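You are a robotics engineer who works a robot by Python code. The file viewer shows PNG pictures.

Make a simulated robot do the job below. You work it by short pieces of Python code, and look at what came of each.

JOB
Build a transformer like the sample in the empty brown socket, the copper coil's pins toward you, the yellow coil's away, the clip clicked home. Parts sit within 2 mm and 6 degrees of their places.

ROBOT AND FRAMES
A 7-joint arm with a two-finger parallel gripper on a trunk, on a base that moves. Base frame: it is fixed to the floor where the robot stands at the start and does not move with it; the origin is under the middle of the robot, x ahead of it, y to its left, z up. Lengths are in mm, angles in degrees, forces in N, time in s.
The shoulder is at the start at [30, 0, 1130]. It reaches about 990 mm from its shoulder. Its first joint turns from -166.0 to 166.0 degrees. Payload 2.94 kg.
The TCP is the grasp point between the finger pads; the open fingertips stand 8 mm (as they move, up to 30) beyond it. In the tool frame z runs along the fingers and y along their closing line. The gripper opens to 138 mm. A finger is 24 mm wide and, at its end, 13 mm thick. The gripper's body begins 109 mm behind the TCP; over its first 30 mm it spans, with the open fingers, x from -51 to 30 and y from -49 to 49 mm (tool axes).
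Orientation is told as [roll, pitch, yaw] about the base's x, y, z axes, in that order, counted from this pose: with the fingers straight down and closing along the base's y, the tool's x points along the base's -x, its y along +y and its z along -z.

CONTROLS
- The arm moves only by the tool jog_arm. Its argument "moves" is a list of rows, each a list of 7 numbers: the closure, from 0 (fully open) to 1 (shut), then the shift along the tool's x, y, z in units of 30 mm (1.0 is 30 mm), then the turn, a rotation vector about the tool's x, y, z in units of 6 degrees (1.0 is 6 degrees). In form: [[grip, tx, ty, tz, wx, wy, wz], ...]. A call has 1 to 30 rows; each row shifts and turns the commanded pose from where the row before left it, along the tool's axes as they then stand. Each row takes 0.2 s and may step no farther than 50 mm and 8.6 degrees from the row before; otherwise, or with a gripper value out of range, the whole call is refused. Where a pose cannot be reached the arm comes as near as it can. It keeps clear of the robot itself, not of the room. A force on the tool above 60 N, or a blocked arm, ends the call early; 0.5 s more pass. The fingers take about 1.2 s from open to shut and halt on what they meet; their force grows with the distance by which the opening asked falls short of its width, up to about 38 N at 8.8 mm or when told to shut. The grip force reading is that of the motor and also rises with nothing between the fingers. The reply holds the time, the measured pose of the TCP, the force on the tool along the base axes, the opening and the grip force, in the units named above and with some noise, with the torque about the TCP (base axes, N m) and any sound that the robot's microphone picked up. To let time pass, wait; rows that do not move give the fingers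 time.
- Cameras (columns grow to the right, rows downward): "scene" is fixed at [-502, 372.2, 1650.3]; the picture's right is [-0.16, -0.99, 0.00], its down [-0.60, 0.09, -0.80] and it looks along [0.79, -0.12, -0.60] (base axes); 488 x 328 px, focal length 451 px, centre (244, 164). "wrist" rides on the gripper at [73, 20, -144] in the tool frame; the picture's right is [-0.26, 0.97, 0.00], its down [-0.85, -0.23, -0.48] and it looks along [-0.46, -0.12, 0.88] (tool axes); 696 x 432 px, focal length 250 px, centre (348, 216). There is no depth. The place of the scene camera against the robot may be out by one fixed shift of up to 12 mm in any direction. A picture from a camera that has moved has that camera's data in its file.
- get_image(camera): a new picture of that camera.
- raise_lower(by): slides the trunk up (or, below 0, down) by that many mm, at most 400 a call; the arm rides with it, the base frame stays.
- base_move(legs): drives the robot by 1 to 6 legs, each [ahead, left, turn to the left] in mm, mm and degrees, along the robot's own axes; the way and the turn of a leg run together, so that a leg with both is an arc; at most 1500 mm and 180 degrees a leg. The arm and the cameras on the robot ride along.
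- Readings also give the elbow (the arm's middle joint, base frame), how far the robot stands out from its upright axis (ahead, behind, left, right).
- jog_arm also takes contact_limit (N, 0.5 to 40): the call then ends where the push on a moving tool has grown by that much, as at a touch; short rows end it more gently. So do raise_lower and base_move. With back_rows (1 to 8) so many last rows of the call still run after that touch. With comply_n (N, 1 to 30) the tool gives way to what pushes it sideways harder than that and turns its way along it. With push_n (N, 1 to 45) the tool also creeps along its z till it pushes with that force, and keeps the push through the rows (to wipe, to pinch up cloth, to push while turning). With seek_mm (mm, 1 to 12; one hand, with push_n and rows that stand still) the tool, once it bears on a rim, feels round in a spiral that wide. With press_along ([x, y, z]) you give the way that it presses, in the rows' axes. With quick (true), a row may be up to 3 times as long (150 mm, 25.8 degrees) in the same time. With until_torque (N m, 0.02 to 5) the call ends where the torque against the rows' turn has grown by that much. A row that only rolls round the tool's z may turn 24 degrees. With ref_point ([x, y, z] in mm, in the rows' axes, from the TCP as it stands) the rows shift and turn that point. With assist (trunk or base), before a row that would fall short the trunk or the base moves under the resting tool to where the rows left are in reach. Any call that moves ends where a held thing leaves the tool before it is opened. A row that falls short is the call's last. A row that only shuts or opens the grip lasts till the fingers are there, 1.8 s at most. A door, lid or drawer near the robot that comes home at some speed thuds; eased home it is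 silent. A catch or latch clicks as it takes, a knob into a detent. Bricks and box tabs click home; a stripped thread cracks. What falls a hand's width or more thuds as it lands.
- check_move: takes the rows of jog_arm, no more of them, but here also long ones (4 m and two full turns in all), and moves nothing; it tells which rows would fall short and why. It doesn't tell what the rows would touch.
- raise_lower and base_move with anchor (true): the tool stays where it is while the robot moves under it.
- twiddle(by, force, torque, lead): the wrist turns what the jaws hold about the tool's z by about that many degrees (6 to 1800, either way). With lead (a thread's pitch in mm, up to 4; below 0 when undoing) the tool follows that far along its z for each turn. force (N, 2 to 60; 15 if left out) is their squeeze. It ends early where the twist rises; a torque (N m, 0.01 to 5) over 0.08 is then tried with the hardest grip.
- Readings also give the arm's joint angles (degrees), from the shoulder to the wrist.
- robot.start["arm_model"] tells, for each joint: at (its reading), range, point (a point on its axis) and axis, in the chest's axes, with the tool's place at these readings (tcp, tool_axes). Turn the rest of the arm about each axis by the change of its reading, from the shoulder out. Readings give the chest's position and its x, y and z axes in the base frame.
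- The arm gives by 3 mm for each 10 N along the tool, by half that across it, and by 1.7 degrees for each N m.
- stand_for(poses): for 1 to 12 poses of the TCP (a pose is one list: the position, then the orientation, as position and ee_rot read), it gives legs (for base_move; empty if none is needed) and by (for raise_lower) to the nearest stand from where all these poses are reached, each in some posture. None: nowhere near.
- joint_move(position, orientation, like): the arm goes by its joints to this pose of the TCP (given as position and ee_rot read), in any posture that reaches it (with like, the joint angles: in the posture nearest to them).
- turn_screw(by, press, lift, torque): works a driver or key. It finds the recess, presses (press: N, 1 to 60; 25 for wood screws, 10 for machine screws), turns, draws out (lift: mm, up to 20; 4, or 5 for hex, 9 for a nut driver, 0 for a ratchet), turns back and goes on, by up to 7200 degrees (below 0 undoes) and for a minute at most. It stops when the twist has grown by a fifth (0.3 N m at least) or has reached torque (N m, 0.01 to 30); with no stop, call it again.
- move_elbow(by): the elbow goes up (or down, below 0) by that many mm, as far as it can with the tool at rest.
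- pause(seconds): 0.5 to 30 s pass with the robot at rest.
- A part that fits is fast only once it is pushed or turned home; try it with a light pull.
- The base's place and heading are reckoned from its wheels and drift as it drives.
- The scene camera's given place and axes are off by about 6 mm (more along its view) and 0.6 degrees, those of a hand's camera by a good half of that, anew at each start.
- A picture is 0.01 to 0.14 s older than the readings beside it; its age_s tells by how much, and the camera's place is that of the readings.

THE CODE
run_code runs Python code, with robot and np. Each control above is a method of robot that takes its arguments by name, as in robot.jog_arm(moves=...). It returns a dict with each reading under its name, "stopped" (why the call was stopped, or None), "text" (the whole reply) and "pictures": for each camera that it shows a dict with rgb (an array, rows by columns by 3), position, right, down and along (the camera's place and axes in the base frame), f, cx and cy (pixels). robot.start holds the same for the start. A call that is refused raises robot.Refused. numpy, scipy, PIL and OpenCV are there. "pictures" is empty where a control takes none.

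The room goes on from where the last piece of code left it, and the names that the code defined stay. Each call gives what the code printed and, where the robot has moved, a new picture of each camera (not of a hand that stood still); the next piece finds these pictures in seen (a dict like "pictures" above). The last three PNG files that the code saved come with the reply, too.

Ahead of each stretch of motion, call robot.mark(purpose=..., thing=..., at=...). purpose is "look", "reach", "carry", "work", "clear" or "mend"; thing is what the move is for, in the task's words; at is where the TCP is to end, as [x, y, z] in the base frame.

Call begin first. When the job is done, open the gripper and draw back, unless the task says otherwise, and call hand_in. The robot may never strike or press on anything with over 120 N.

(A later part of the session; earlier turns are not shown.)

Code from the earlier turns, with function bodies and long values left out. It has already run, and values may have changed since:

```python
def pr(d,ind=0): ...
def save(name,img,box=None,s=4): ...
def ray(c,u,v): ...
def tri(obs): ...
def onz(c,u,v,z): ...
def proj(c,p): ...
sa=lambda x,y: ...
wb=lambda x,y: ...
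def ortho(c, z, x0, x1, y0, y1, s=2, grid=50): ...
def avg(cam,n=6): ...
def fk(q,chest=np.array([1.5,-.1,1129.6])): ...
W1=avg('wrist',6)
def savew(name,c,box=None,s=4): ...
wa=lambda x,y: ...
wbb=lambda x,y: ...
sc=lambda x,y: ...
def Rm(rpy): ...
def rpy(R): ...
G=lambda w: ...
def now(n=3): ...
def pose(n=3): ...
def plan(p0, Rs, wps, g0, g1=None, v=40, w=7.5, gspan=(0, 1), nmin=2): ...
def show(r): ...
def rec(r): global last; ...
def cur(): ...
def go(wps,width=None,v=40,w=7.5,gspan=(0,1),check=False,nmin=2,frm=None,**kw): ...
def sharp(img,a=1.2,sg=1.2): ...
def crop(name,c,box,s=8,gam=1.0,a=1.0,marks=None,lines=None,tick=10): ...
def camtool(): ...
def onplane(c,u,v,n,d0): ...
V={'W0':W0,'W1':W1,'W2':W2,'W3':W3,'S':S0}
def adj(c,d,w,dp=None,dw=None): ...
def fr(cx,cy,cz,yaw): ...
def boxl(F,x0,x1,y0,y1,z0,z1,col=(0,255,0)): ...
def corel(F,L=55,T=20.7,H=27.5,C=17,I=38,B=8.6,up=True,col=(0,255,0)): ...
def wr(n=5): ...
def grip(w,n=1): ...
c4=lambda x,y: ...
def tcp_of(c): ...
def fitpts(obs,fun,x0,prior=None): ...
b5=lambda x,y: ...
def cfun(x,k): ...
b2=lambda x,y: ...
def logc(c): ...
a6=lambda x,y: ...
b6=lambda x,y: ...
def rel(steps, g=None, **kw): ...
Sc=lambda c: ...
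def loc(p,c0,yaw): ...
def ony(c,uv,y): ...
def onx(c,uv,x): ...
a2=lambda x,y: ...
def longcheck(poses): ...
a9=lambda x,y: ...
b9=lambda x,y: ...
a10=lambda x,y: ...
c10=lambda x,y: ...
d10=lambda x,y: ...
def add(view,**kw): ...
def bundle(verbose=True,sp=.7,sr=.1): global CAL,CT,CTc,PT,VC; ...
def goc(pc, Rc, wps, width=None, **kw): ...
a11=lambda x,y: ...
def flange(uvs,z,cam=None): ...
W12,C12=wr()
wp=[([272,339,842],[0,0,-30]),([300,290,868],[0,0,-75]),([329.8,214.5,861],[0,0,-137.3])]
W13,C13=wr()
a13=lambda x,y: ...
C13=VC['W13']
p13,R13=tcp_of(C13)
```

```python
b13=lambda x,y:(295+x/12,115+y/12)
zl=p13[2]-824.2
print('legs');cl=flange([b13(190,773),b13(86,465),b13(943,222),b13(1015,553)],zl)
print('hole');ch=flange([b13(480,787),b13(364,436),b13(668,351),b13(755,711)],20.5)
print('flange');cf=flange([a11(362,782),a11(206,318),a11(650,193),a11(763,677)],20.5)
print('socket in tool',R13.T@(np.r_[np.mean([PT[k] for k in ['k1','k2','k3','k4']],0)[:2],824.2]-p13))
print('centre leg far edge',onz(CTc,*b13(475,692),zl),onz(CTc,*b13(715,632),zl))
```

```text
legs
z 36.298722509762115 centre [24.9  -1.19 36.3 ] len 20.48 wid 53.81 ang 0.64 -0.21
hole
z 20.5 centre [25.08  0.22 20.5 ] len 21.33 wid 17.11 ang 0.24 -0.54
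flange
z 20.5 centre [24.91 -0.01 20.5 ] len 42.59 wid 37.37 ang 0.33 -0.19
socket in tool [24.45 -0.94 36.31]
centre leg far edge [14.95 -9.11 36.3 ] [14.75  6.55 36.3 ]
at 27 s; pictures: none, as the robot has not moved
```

```python
r=rel([[-1.0,.75,-1.5],[0,0,-1.5],[0,0,-1.5],[0,0,-1.5],[0,0,-1.5],[0,0,-2],[0,0,-3],[0,0,-3],[0,0,-3],[0,0,-2],[0,0,-1.5],[0,0,-1.2],[0,0,-1],[0,0,-1],[0,0,-1]],contact_limit=4)
W14,C14=wr();logc(W14);print(tcp_of(C14)[0])
crop('a.png',C14,(280,95,410,215),9,.6,.5)
```

```text
stopped stopped in row 14: the force on the tool changed by as much as was asked; the commanded pose now lies on the row's line, as far along as the tool got
t: 30.4
position: [328.0, 215.0, 837.2]
ee_rot: [0.3, 0.0, -137.3]
force: [-1.7, -0.3, 0.6]
wrist_torque: [0.01, 0.01, -0.01]
width: 35.9
finger_force: 22.5
joint angles: [-6.7, 24.8, -21.9, 146.1, 40.1, 13.7, 126.3]
joints allow a turn about the tool's z of: [80.0, -360.0]
trunk travel left (down, up): [-350.0, 104.0]
chest position: [66.0, 69.7, 1130.3]
stopped in row 14: the force on the tool changed by as much as was asked; the commanded pose now lies on the row's line, as far along as the tool got
[328.31 214.27 837.85]
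at 30 s; pictures: scene, wrist, a.png
```

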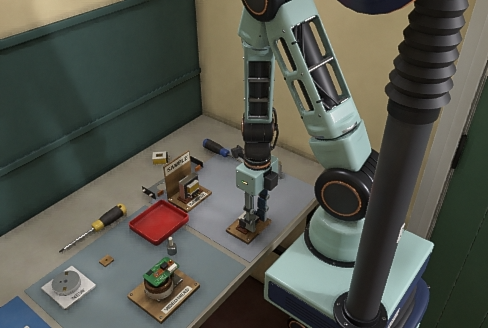

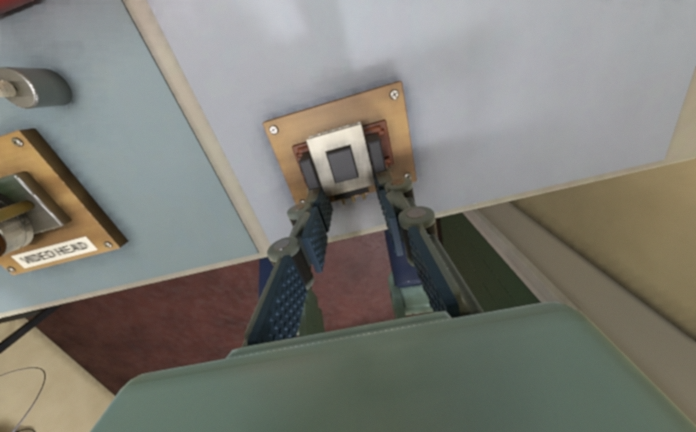

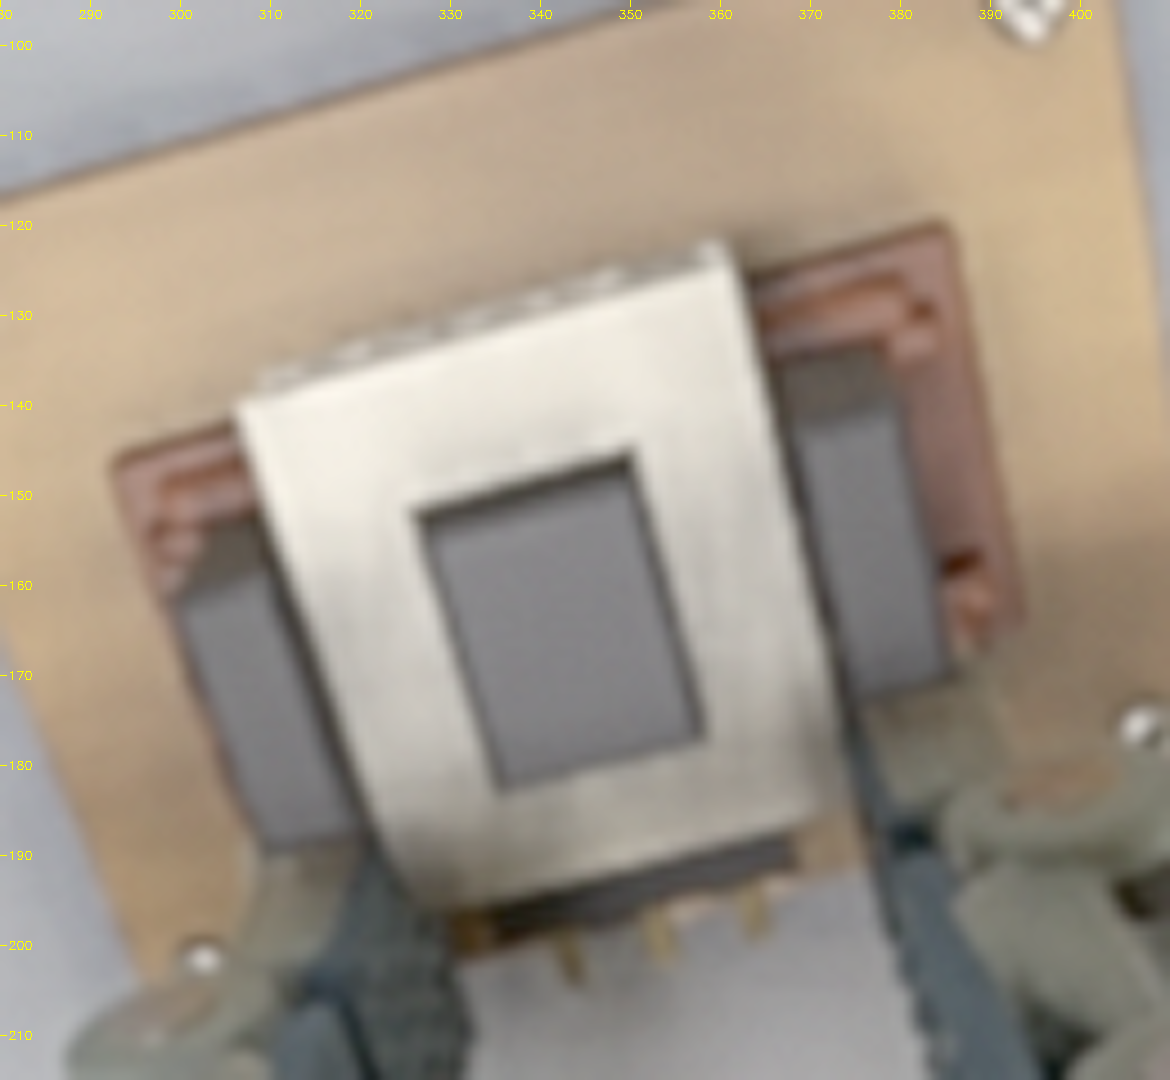

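```python
robot.mark(purpose="clear",thing="copper coil",at=[328,215,875])
r=grip(48)
crop('a.png',VC['W1'],(368,272,412,310),22,.7,.5)
crop('b.png',VC['W0'],(635,200,695,245),18,.7,.5)
crop('c.png',VC['S'],(145,143,177,171),28,.7,.2)
print('back edge W1',[onz(VC['W1'],*uv,781) for uv in [(290,331),(368,310),(450,300.7),(600,276)]])
print('back edge W3',[onz(VC['W3'],*uv,781) for uv in [(540,260),(616,138),(690,14)]])
```

```text
stopped None
t: 31.1
position: [328.1, 215.1, 837.2]
ee_rot: [0.3, 0.0, -137.3]
force: [0.4, 0.9, -0.4]
mean force: [-0.26, -0.08, -0.37]
wrist_torque: [0.0, 0.0, -0.02]
width: 47.8
finger_force: 0.1
joint angles: [-6.7, 24.8, -21.9, 146.2, 40.1, 13.7, 126.2]
joints allow a turn about the tool's z of: [80.0, -360.0]
trunk travel left (down, up): [-350.0, 104.0]
chest position: [66.0, 69.7, 1130.3]
back edge W1 [array([955.66, 300.01, 781.  ]), array([782.64, 455.85, 781.  ]), array([657.6, 628.6, 781. ]), array([428.2 , 900.41, 781.  ])]
back edge W3 [array([955.68, 299.24, 781.  ]), array([854.9 , 407.74, 781.  ]), array([789.23, 474.77, 781.  ])]
at 31 s; pictures: scene, wrist, a.png, b.png, c.png
```

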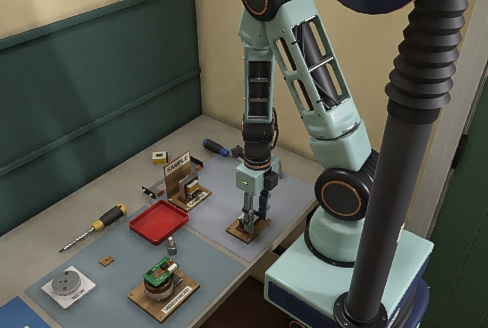

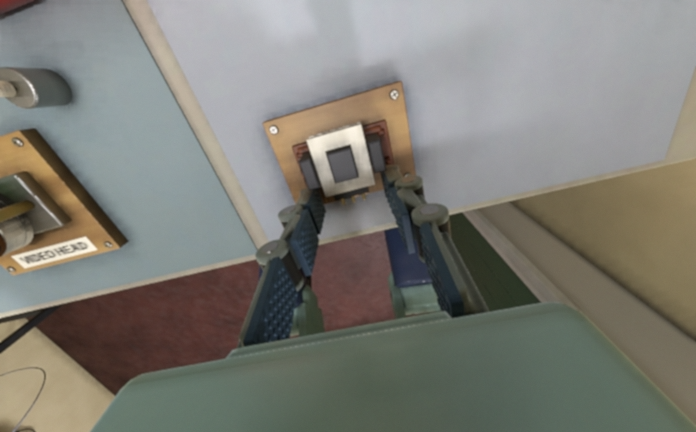

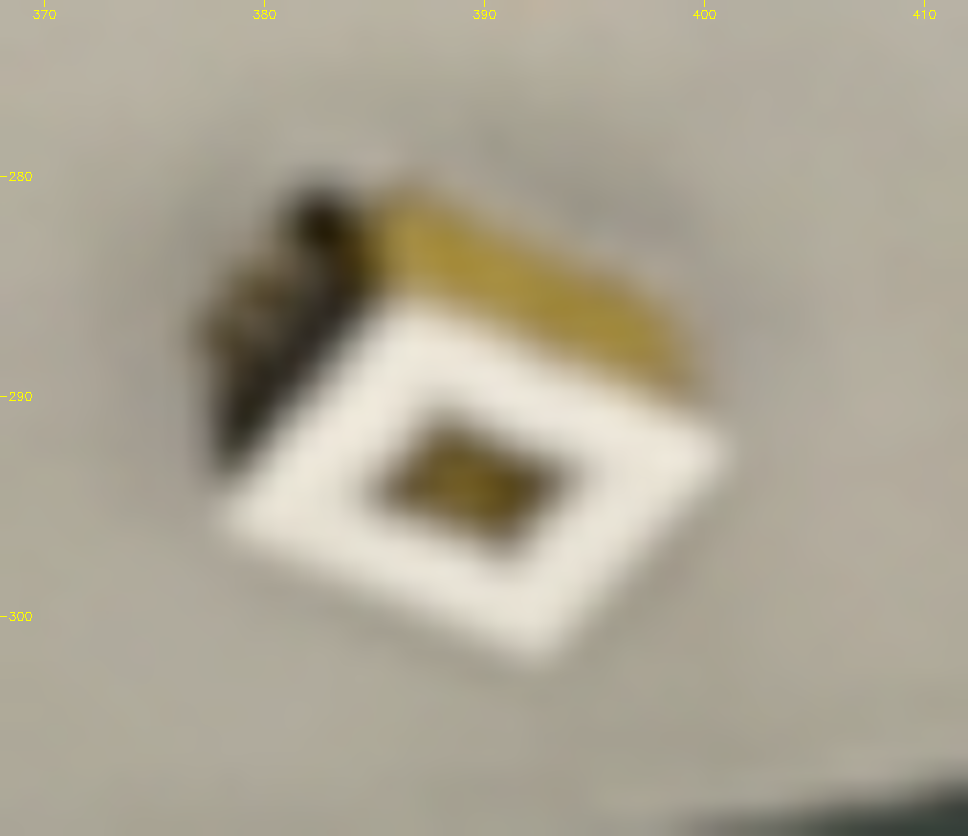

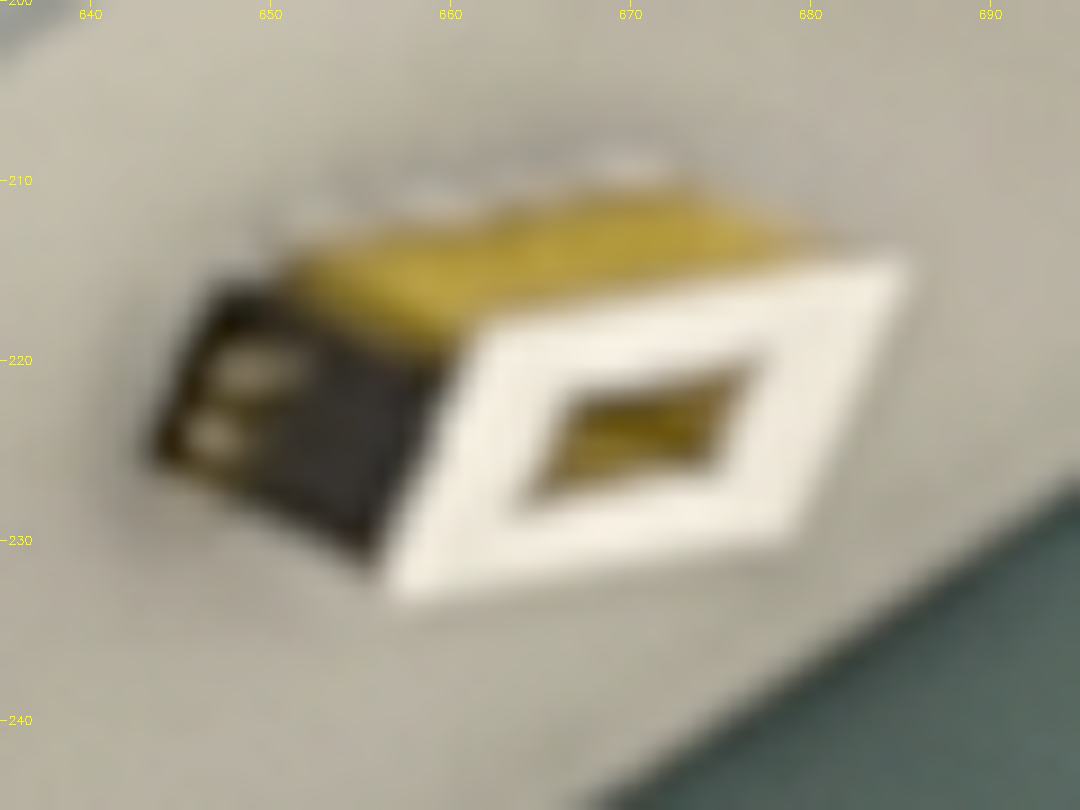

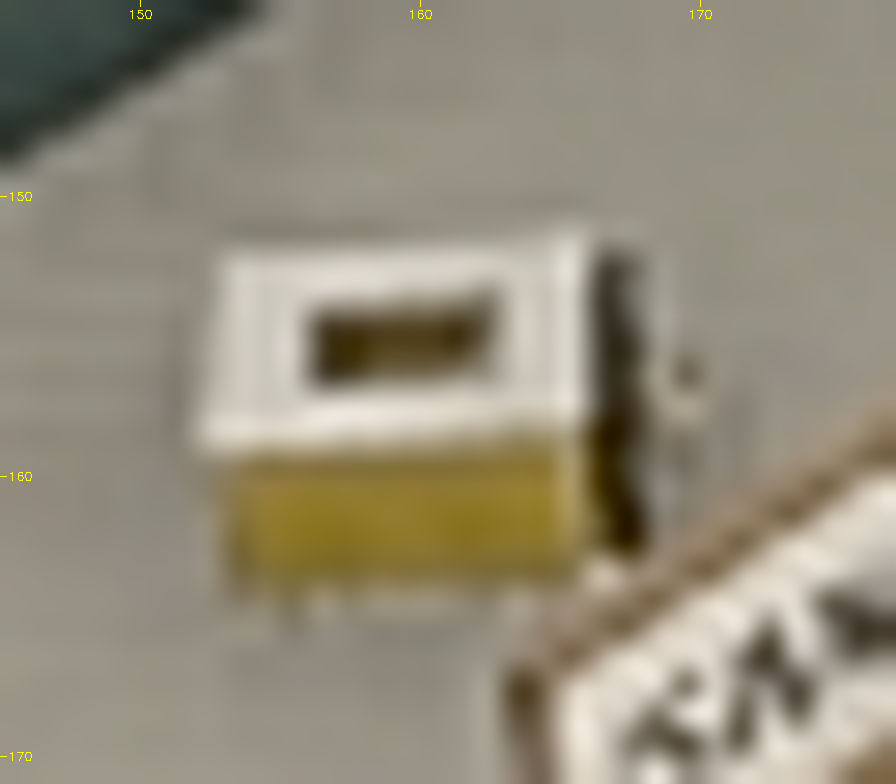

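```python
ya=lambda x,y:(VC['W1'],368+x/22,272+y/22);yb=lambda x,y:(VC['W0'],635+x/18,200+y/18);yc=lambda x,y:(VC['S'],145+x/28,143+y/28)
Y=[tri([ya(*a),yb(*b),yc(*c)]) for a,b,c in [((400,292),(478,318),(590,432)),((738,448),(912,254),(195,452)),((540,672),(792,548),(218,248)),((212,528),(380,606),(590,232)),((470,485),(645,432),(402,342))]]
for y in Y: print(y)
Yp=np.array([y[0] for y in Y]);YC=Yp[:4].mean(0);d=(Yp[0]+Yp[3]-Yp[1]-Yp[2])/2;print(YC,np.degrees(np.arctan2(d[1],d[0])))
nn=np.array([.732,.681]);print('panel',np.array([955.7,299.2])@nn,np.array([789.2,474.8])@nn,'coil',YC[:2]@nn, 'reach',np.linalg.norm(YC[:2]-[88.4,89.7]))
def armcheck(yaw,tilt=0):
    print(yaw,tilt);longcheck([([328,215,880],[0,0,-137]),([560,280,930],[0,0,(yaw-137)/2]),([YC[0],YC[1],870],[0,0,yaw]),([YC[0],YC[1],825],[0,0,yaw])])
for y in (-90,90): armcheck(y)
```

```text
(array([666.64, 440.55, 803.45]), [0.9, 1.4, 0.8])
(array([670.43, 484.79, 803.23]), [0.5, 1.2, 0.8])
(array([707.9 , 482.05, 805.06]), [0.5, 0.9, 0.4])
(array([705.04, 439.49, 804.41]), [1.2, 1.3, 0.4])
(array([686.81, 461.26, 804.5 ]), [0.9, 1.1, 0.4])
[687.5  461.72 804.04] -94.38329548127446
panel 903.3276000000001 901.0332 coil 817.6844216134192 reach 705.2122883068754
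-90 0
every row is in reach
90 0
every row is in reach
at 31 s; pictures: scene, wrist
```

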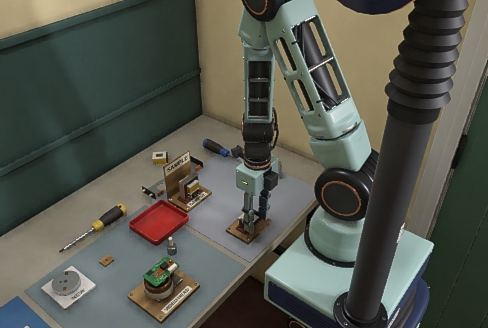

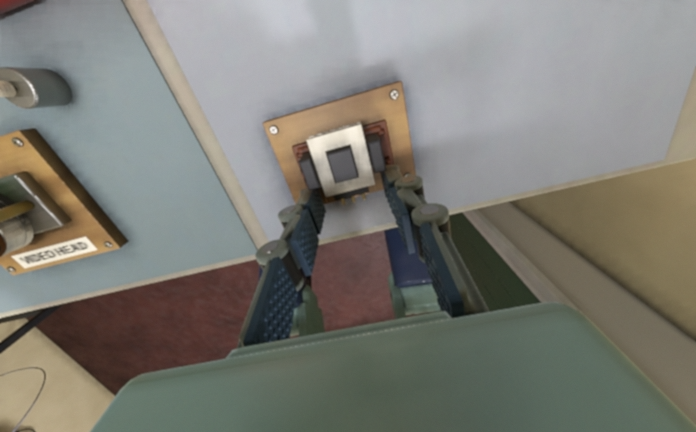

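```python
n3=np.r_[nn,0]
for uv in [(195,72),(100,116),(2,168)]: print('rail',onplane(VC['S'],*uv,n3,902))
print(proj(VC['S'],W1['position']),onplane(VC['S'],282,66.3,VC['S']['along'],VC['S']['along']@W1['position'])-W1['position'])
crop('a.png',VC['S'],(150,40,230,130),11,.5,.3)
def handpts(p,R):
    pts=[[x,y,z] for x in (-51,30) for y in (-49,49) for z in (-109,-185)]
    c=CTc['position'];pts+=[c+a*14*CTc['right']+b*14*CTc['down']+d*CTc['along'] for a in(-1,1) for b in (-1,1) for d in (2,-28)]
    pts+=[[x,y,z] for x in (-15,15) for y in (-52,52) for z in (0,-40)]
    return p+np.array(pts,float)@R.T
for tl in (0,12,15,18,22):
    R=Rm([0,tl,-94.4]);p=np.array([687.5,461.7,805.5])-19.3*R[:,2];q=handpts(p,R);d=q@n3;print(tl,p,'gap',902-d.max(),q[d.argmax()])
```

```text
rail [936.37 318.03 962.92]
rail [664.51 610.25 978.47]
rail [461.37 828.6  972.98]
[280.02  71.96] [ 6.25 -5.16  9.18]
0 [687.5 461.7 824.8] gap -10.1881031779169 [732.48 552.15 989.12]
12 [687.19 457.7  824.38] gap 19.382105271499654 [ 729.39  512.04 1004.58]
15 [687.12 456.72 824.14] gap 27.095373622134503 [ 728.59  501.58 1007.1 ]
18 [687.04 455.75 823.86] gap 34.89512206520908 [ 727.77  491.01 1009.07]
22 [686.95 454.49 823.39] gap 44.18802805359826 [739.86 464.37 829.01]
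at 31 s; pictures: a.png
```

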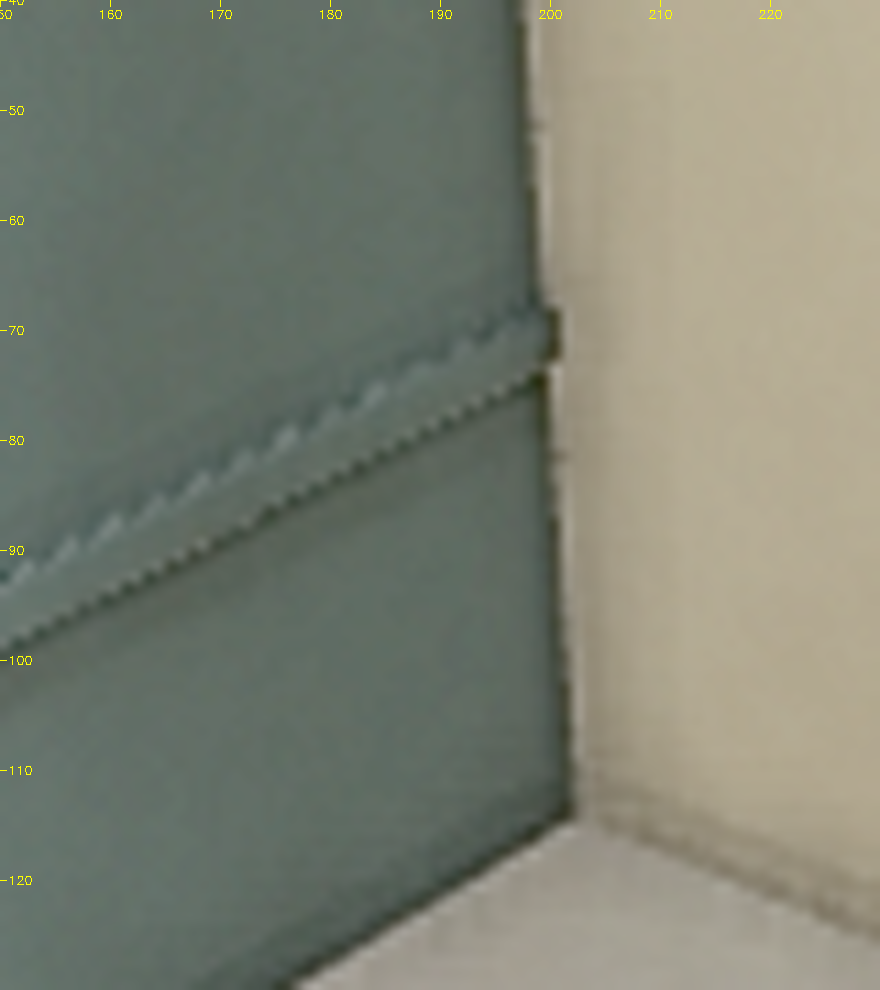

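```python
TL=16
R=Rm([0,TL,-94.4]);pg=np.array([687.5,461.7,805.5])-19.3*R[:,2];ph=pg-42*R[:,2]
wp=[([328.3,215.2,868],[0,0,-137.3]),([400,230,905],[0,4,-127]),([580,300,925],[0,13,-104]),([668,405,895],[0,TL,-95]),(ph,[0,TL,-94.4])]
go(wp,check=True)
robot.mark(purpose="reach",thing="yellow coil",at=list(map(float,pg)))
r=go(wp,54,gspan=(.3,.7))
W15,C15=wr();logc(W15);p15,R15=tcp_of(C15);print(p15,rpy(R15))
crop('a.png',C15,(285,120,425,260),8,.7,.5)
```

```text
15 every row is in reach
stopped None
t: 34.6
position: [687.1, 444.5, 865.1]
ee_rot: [-0.1, 15.9, -94.8]
force: [1.1, 1.2, 1.3]
wrist_torque: [-0.05, 0.02, 0.0]
width: 53.7
finger_force: 0.1
joint angles: [8.4, 63.4, -17.2, 56.6, 35.0, 57.5, 102.8]
joints allow a turn about the tool's z of: [80.0, -310.0]
trunk travel left (down, up): [-350.0, 104.0]
chest position: [65.9, 69.6, 1130.3]
[686.64 443.36 864.18] [ -0.12  15.9  -94.73]
at 35 s; pictures: scene, wrist, a.png
```

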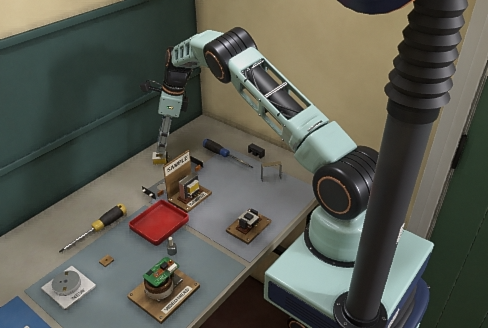

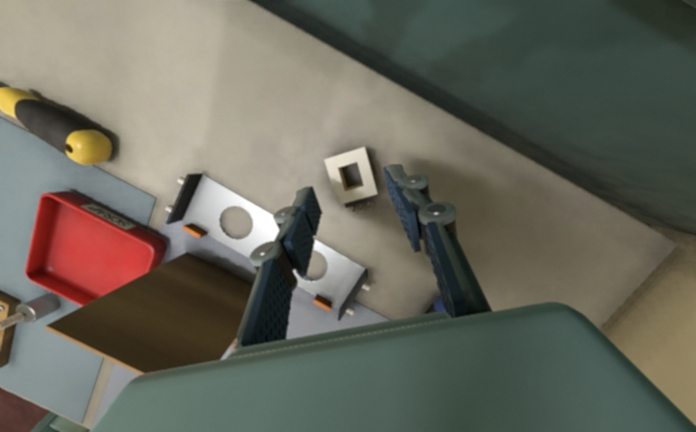

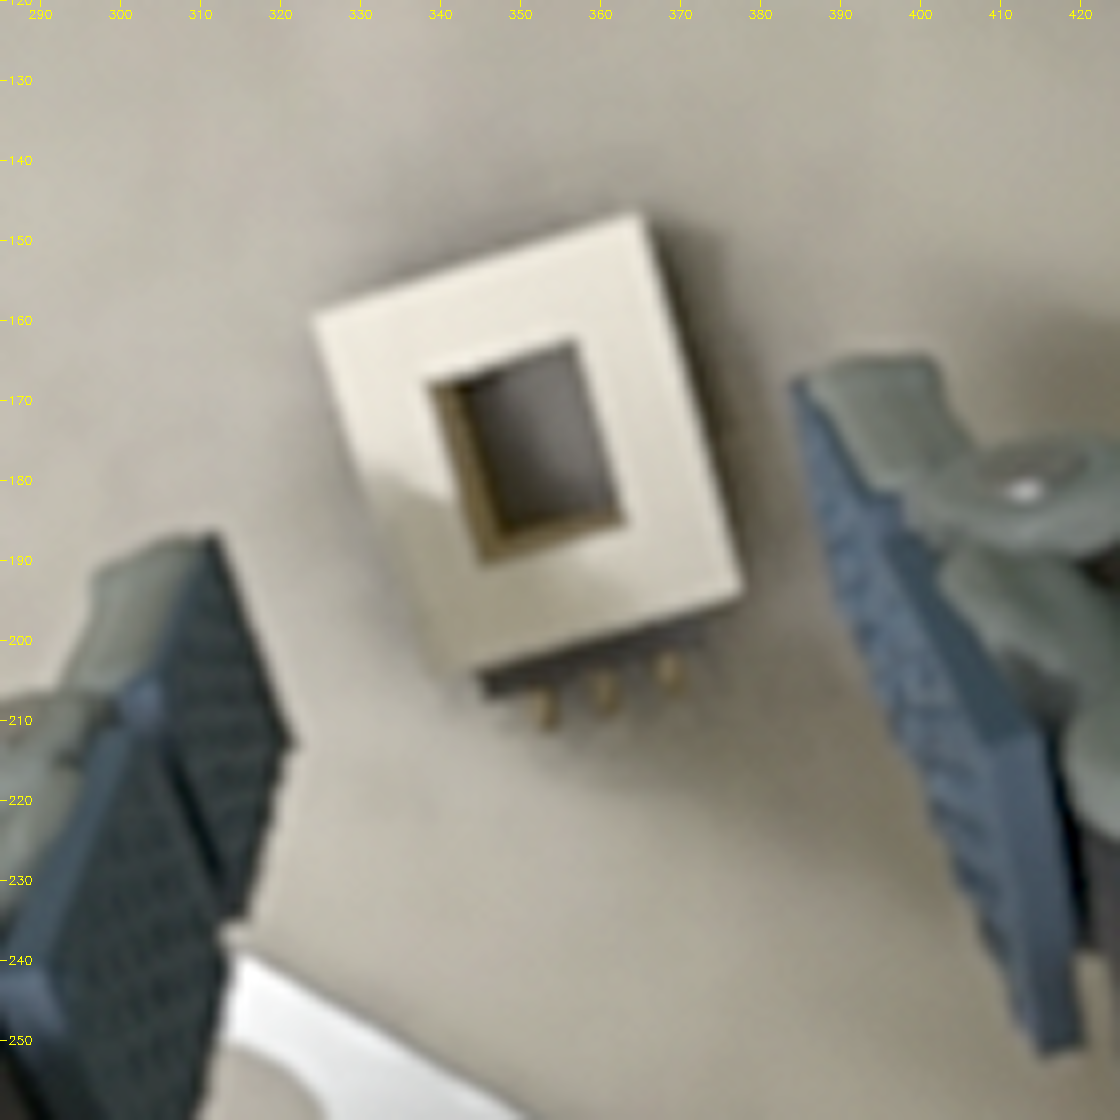

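```python
a15=lambda x,y:(285+x/8,120+y/8)
uo=[a15(440,686),a15(309,317),a15(643,208),a15(745,592)];uh=[a15(483,570),a15(424,382),a15(578,336),a15(628,525)]
for z in (802,805,808): flange(uo,z,C15);flange(uh,z,C15)
print(tri([(C15,*np.mean(uh,0)),ya(470,485),yb(645,432)]))
```

```text
z 802 centre [688.11 459.42 802.  ] len 43.13 wid 37.04 ang 88.23 -91.66
z 802 centre [687.57 459.69 802.  ] len 21.48 wid 17.29 ang 87.08 -92.32
z 805 centre [688.36 459.58 805.  ] len 42.55 wid 36.54 ang 88.23 -91.66
z 805 centre [687.83 459.84 805.  ] len 21.19 wid 17.06 ang 87.08 -92.32
z 808 centre [688.62 459.74 808.  ] len 41.97 wid 36.05 ang 88.23 -91.66
z 808 centre [688.09 460.   808.  ] len 20.9 wid 16.82 ang 87.08 -92.32
(array([687.02, 460.65, 804.49]), [1.1, 0.6, 1.5])
at 35 s; pictures: none, as the robot has not moved
```

```python
R=Rm([0,TL,-91.9]);pg=np.array([688.0,459.6,803.2])-19.3*R[:,2]
r=goc(p15,R15,[(pg,[0,TL,-91.9])],47,v=15)
W16,C16=wr();logc(W16);p16,R16=tcp_of(C16);print(pg,p16,rpy(R16))
crop('a.png',C16,(285,130,425,270),8,.7,.5)
```

```text
stopped None
t: 36.1
position: [688.2, 454.7, 822.1]
ee_rot: [0.0, 16.2, -91.5]
force: [-0.3, 0.3, -0.1]
wrist_torque: [0.0, 0.05, -0.01]
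width: 46.7
finger_force: 0.1
joint angles: [9.0, 69.0, -15.7, 52.5, 35.2, 56.1, 100.2]
joints allow a turn about the tool's z of: [80.0, -300.0]
trunk travel left (down, up): [-350.0, 104.0]
chest position: [66.0, 69.7, 1130.3]
[687.82 454.28 821.75] [687.89 453.1  822.4 ] [  0.12  16.11 -91.54]
at 36 s; pictures: scene, wrist, a.png
```

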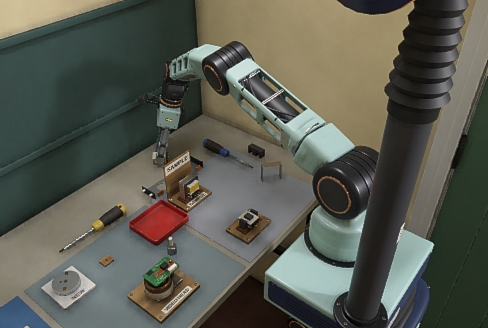

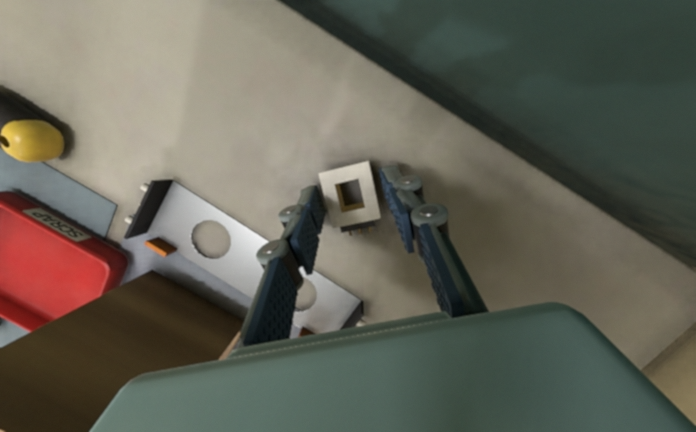

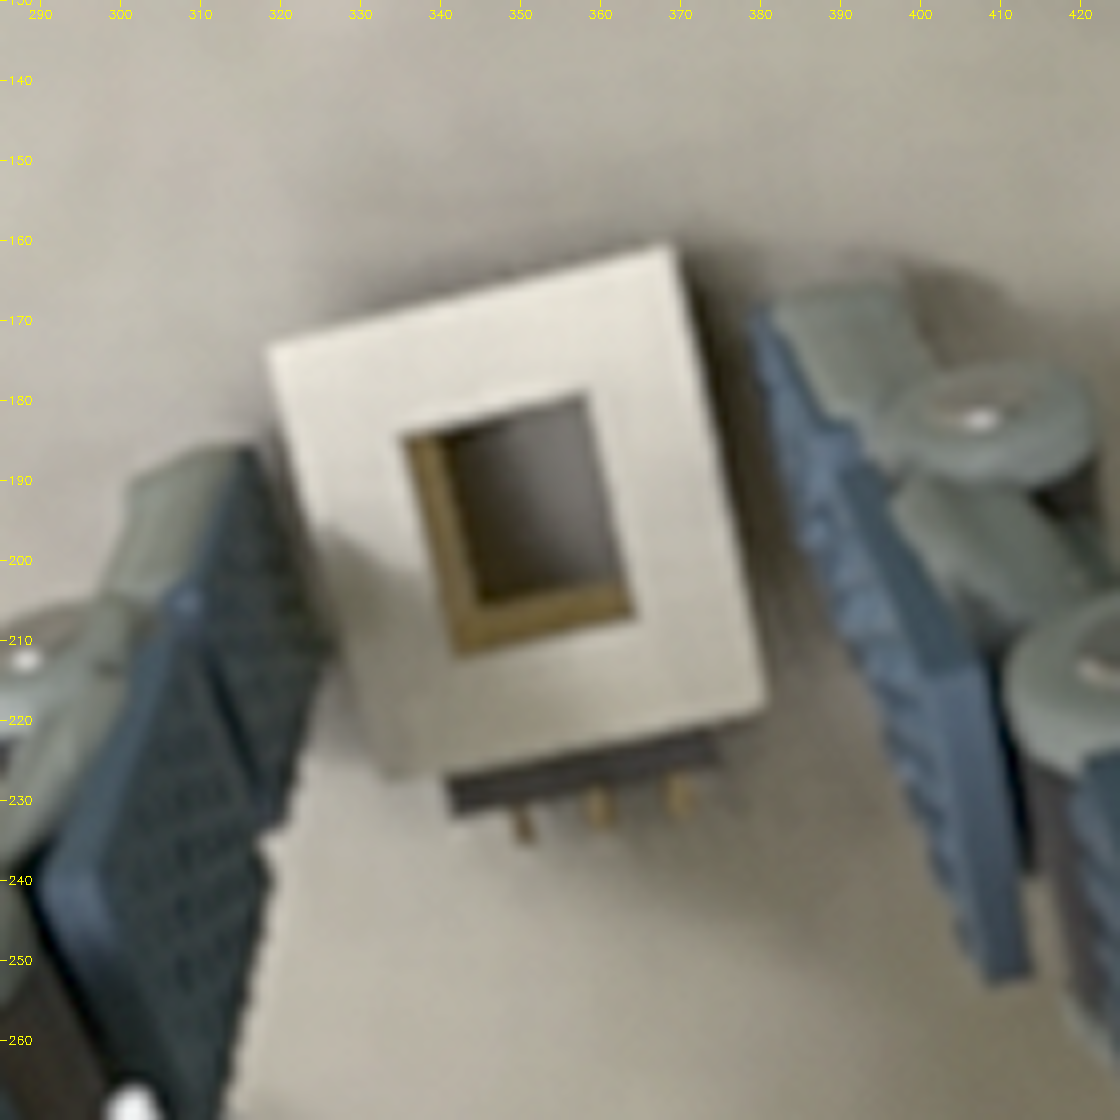

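```python
a16=lambda x,y:(285+x/8,130+y/8)
uo=[a16(385,785),a16(264,347),a16(673,241),a16(768,710)];uh=[a16(456,662),a16(398,434),a16(590,387),a16(638,619)]
for z in (802,804): c=flange(uo,z,C16);flange(uh,z,C16);print('tool',R16.T@(c-p16))
r=grip(29.5)
W17,C17=wr();p17,R17=tcp_of(C17)
crop('a.png',C17,(285,130,425,270),8,.7,.5)
```

```text
z 802 centre [687.08 458.83 802.  ] len 42.79 wid 37.24 ang 87.27 -92.8
z 802 centre [686.98 458.83 802.  ] len 21.69 wid 17.65 ang 86.8 -92.06
tool [-0.18 -1.   21.18]
z 804 centre [687.29 459.08 804.  ] len 42.32 wid 36.83 ang 87.27 -92.8
z 804 centre [687.19 459.08 804.  ] len 21.45 wid 17.45 ang 86.8 -92.06
tool [ 0.62 -0.79 19.33]
stopped None
t: 37.2
position: [688.1, 454.7, 822.2]
ee_rot: [0.0, 16.2, -91.5]
force: [-0.3, 0.6, -0.1]
mean force: [-0.02, 0.05, -0.17]
wrist_torque: [-0.03, 0.02, 0.0]
width: 35.9
finger_force: 22.7
joint angles: [9.1, 69.0, -15.7, 52.4, 35.2, 56.1, 100.2]
joints allow a turn about the tool's z of: [80.0, -300.0]
trunk travel left (down, up): [-350.0, 104.0]
chest position: [66.0, 69.7, 1130.3]
at 37 s; pictures: scene, wrist, a.png
```

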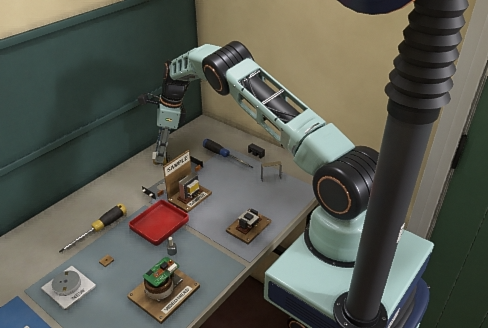

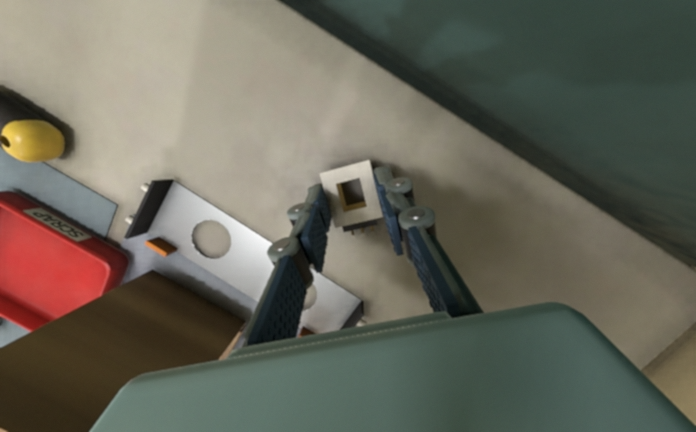

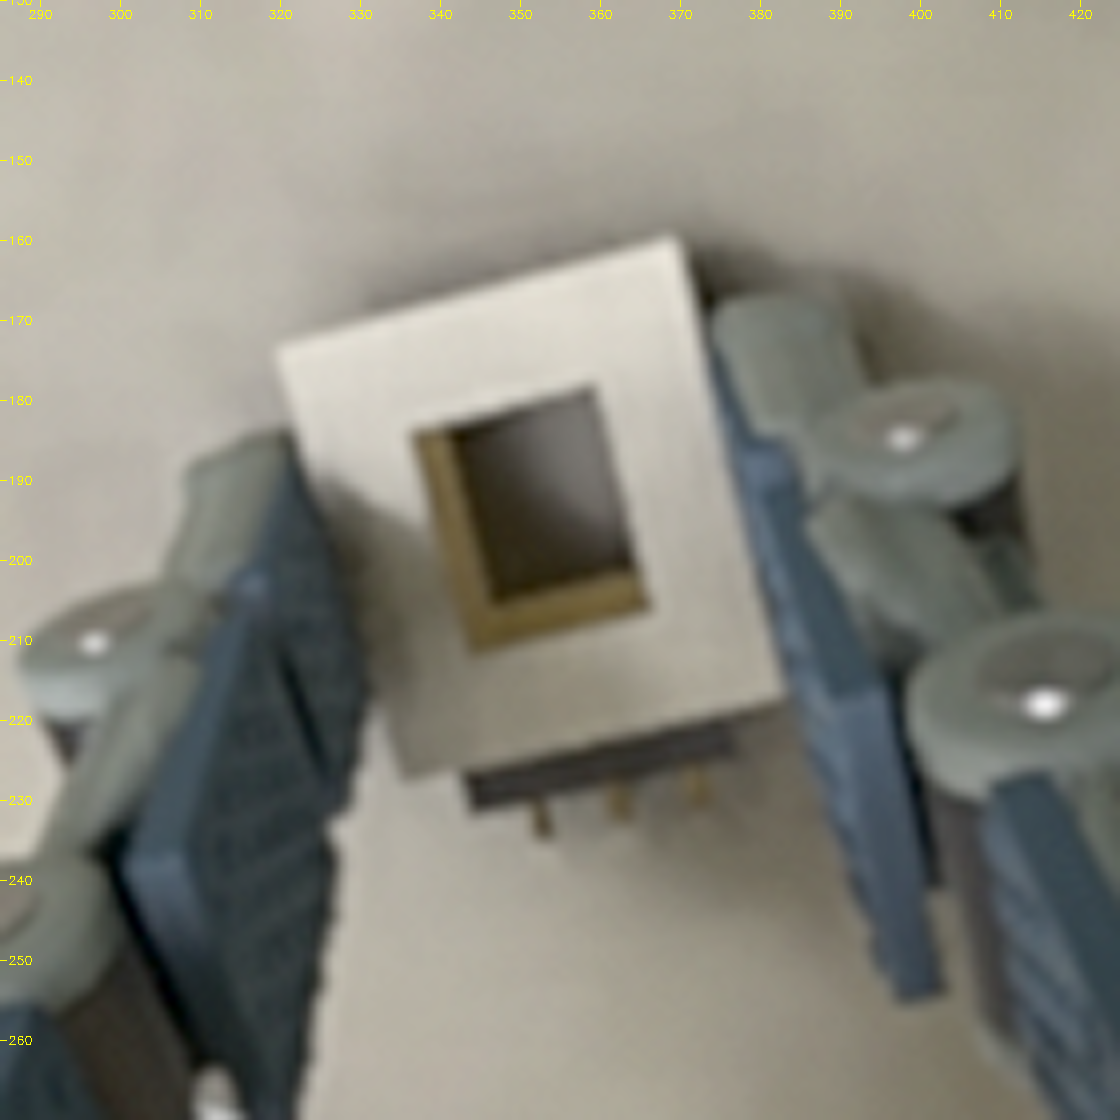

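```python
TL=16.15
wp=[([686,449,858],[0,TL,-91.5]),([650,385,912],[0,TL,-72]),([565,290,928],[0,TL,-35]),([425,240,908],[0,TL,16]),([351.6,234.6,876],[0,TL,42.7])]
go(wp,check=True,w=8)
robot.mark(purpose="carry",thing="yellow coil",at=[351.6,234.6,862])
r=go(wp,w=8)
W18,C18=wr();logc(W18);p18,R18=tcp_of(C18);print(p18,rpy(R18))
crop('a.png',C18,(280,120,420,260),8,.7,.5)
```

```text
20 every row is in reach
stopped None
t: 41.5
position: [351.0, 235.0, 874.9]
ee_rot: [-0.3, 16.1, 42.6]
force: [0.8, -0.2, -1.5]
wrist_torque: [-0.01, -0.05, 0.02]
width: 35.9
finger_force: 22.3
joint angles: [12.5, 26.6, 3.0, 127.4, -6.8, 42.0, -4.9]
joints allow a turn about the tool's z of: [240.0, -220.0]
trunk travel left (down, up): [-350.0, 104.0]
chest position: [65.8, 69.9, 1130.3]
[349.39 235.5  875.47] [-0.3  16.02 42.52]
at 42 s; pictures: scene, wrist, a.png
```

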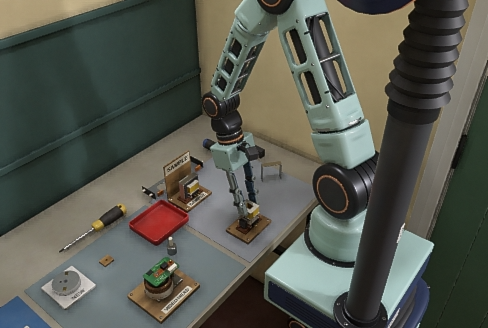

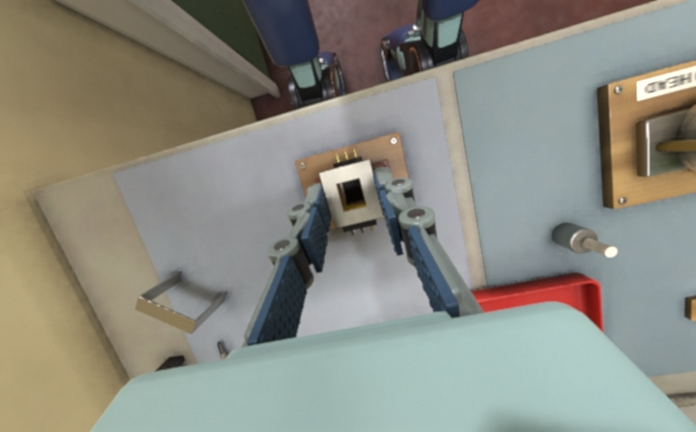

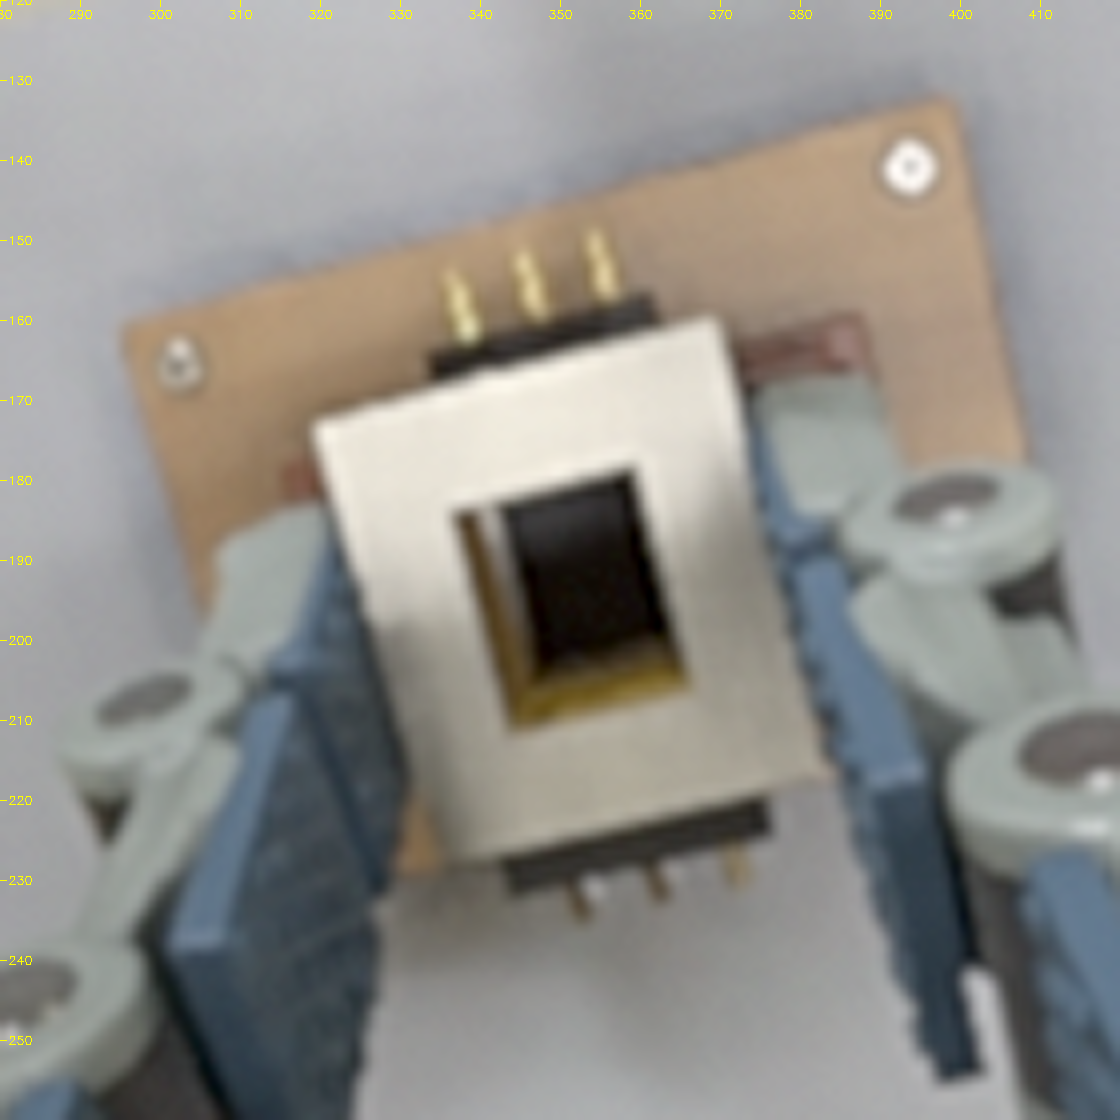

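```python
crop('b.png',C18,(125,260,240,345),10,.7,.5)
a18=lambda x,y:(280+x/8,120+y/8)
V['W18']=W18
add('W18',k2=a18(180,364),k3=a18(909,166),b3=a18(865,311),b2=a18(277,463))
bundle(False)
C18=VC['W18'];p18,R18=tcp_of(C18);print(p18,rpy(R18))
SK=np.mean([PT[k] for k in ['k1','k2','k3','k4']],0);print('SK',SK)
uo=[a16(402,782),a16(274,350),a16(679,233),a16(788,692)];uh=[a16(472,657),a16(411,431),a16(597,383),a16(654,609)]
zt=(p18+R18@[0.1,0,20.5])[2]
c1=flange(uo,zt,C18);c2=flange(uh,zt,C18);print(loc(c1,SK,-47.3),loc(c2,SK,-47.3))
print('hole bottom corner',loc(onz(C18,*a16(492,604),zt-26.5),SK,-47.3),loc(onz(C18,*a16(452,428),zt-26.5),SK,-47.3),loc(onz(C18,*a16(640,568),zt-26.5),SK,-47.3))
print('leg edge',loc(onz(C18,*a18(501,506),824),SK,-47.3),loc(onz(C18,*a18(540,670),824),SK,-47.3))
print('cu block',loc(onz(C18,*a18(426,351),814.5),SK,-47.3),loc(onz(C18,*a18(654,291),814.5),SK,-47.3),'pin',loc(onz(C18,*a18(525,255),810),SK,-47.3))
Fk=fr(SK[0],SK[1],796.5,-47.3)
crop('a.png',C18,(310,145,395,240),12,.45,.5,lines=boxl(Fk,-8.5,8.5,-10.35,10.35,27.5,27.5)+boxl(fr(c2[0],c2[1],zt-26.5,-47.3),-9,9,-10.9,10.9,0,0,(255,0,255)))
```

```text
cal [-1.27  1.   -0.79 -0.26 -0.16  0.05 11.62  0.86 29.47] sd [0.49 0.56 1.07 0.14 0.13 0.12 0.18 0.23 0.61] cost 65.82058234755496 419 210
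cam in tool [  72.39   17.56 -146.44]
W0 [-2.3   0.68  0.1  -0.02  0.04 -0.47]
W1 [ 0.33 -0.24  0.14 -0.01 -0.06 -0.01]
W2 [-0.34  0.27 -0.29 -0.01 -0.01 -0.  ]
W3 [ 0.23  0.24  0.55  0.01 -0.02 -0.02]
S [ 0.75  7.44  0.52  0.23  0.08 -0.33]
W4 [-0.14 -0.19 -1.1  -0.01  0.    0.  ]
W6 [-0.16  0.03  0.4   0.08 -0.01 -0.02]
W9 [-0.83 -0.19  0.9  -0.02  0.04  0.07]
W10 [ 0.05 -0.97 -0.06 -0.05 -0.   -0.02]
W13 [-0.04  1.12 -0.53  0.03 -0.01 -0.04]
W18 [ 1.83  0.   -0.22  0.   -0.07  0.02]
[351.36 235.34 875.27] [-0.35 15.98 42.51]
SK [347.18 230.4  792.43]
z 855.5857445341164 centre [346.8  231.45 855.59] len 42.06 wid 37.27 ang -137.0 43.23
z 855.5857445341164 centre [346.96 231.42 855.59] len 21.33 wid 17.35 ang -137.32 43.27
[ -1.03   0.44 855.59] [ -0.9    0.53 855.59]
hole bottom corner [  8.25  11.38 829.09] [  7.52  -7.52 829.09] [ -7.78  11.42 829.09]
leg edge [  7.2   -7.11 824.  ] [  7.69  10.95 824.  ]
cu block [ 11.97 -24.71 814.5 ] [-13.59 -24.53 814.5 ] pin [ -0.75 -31.9  810.  ]
at 42 s; pictures: b.png, a.png
```

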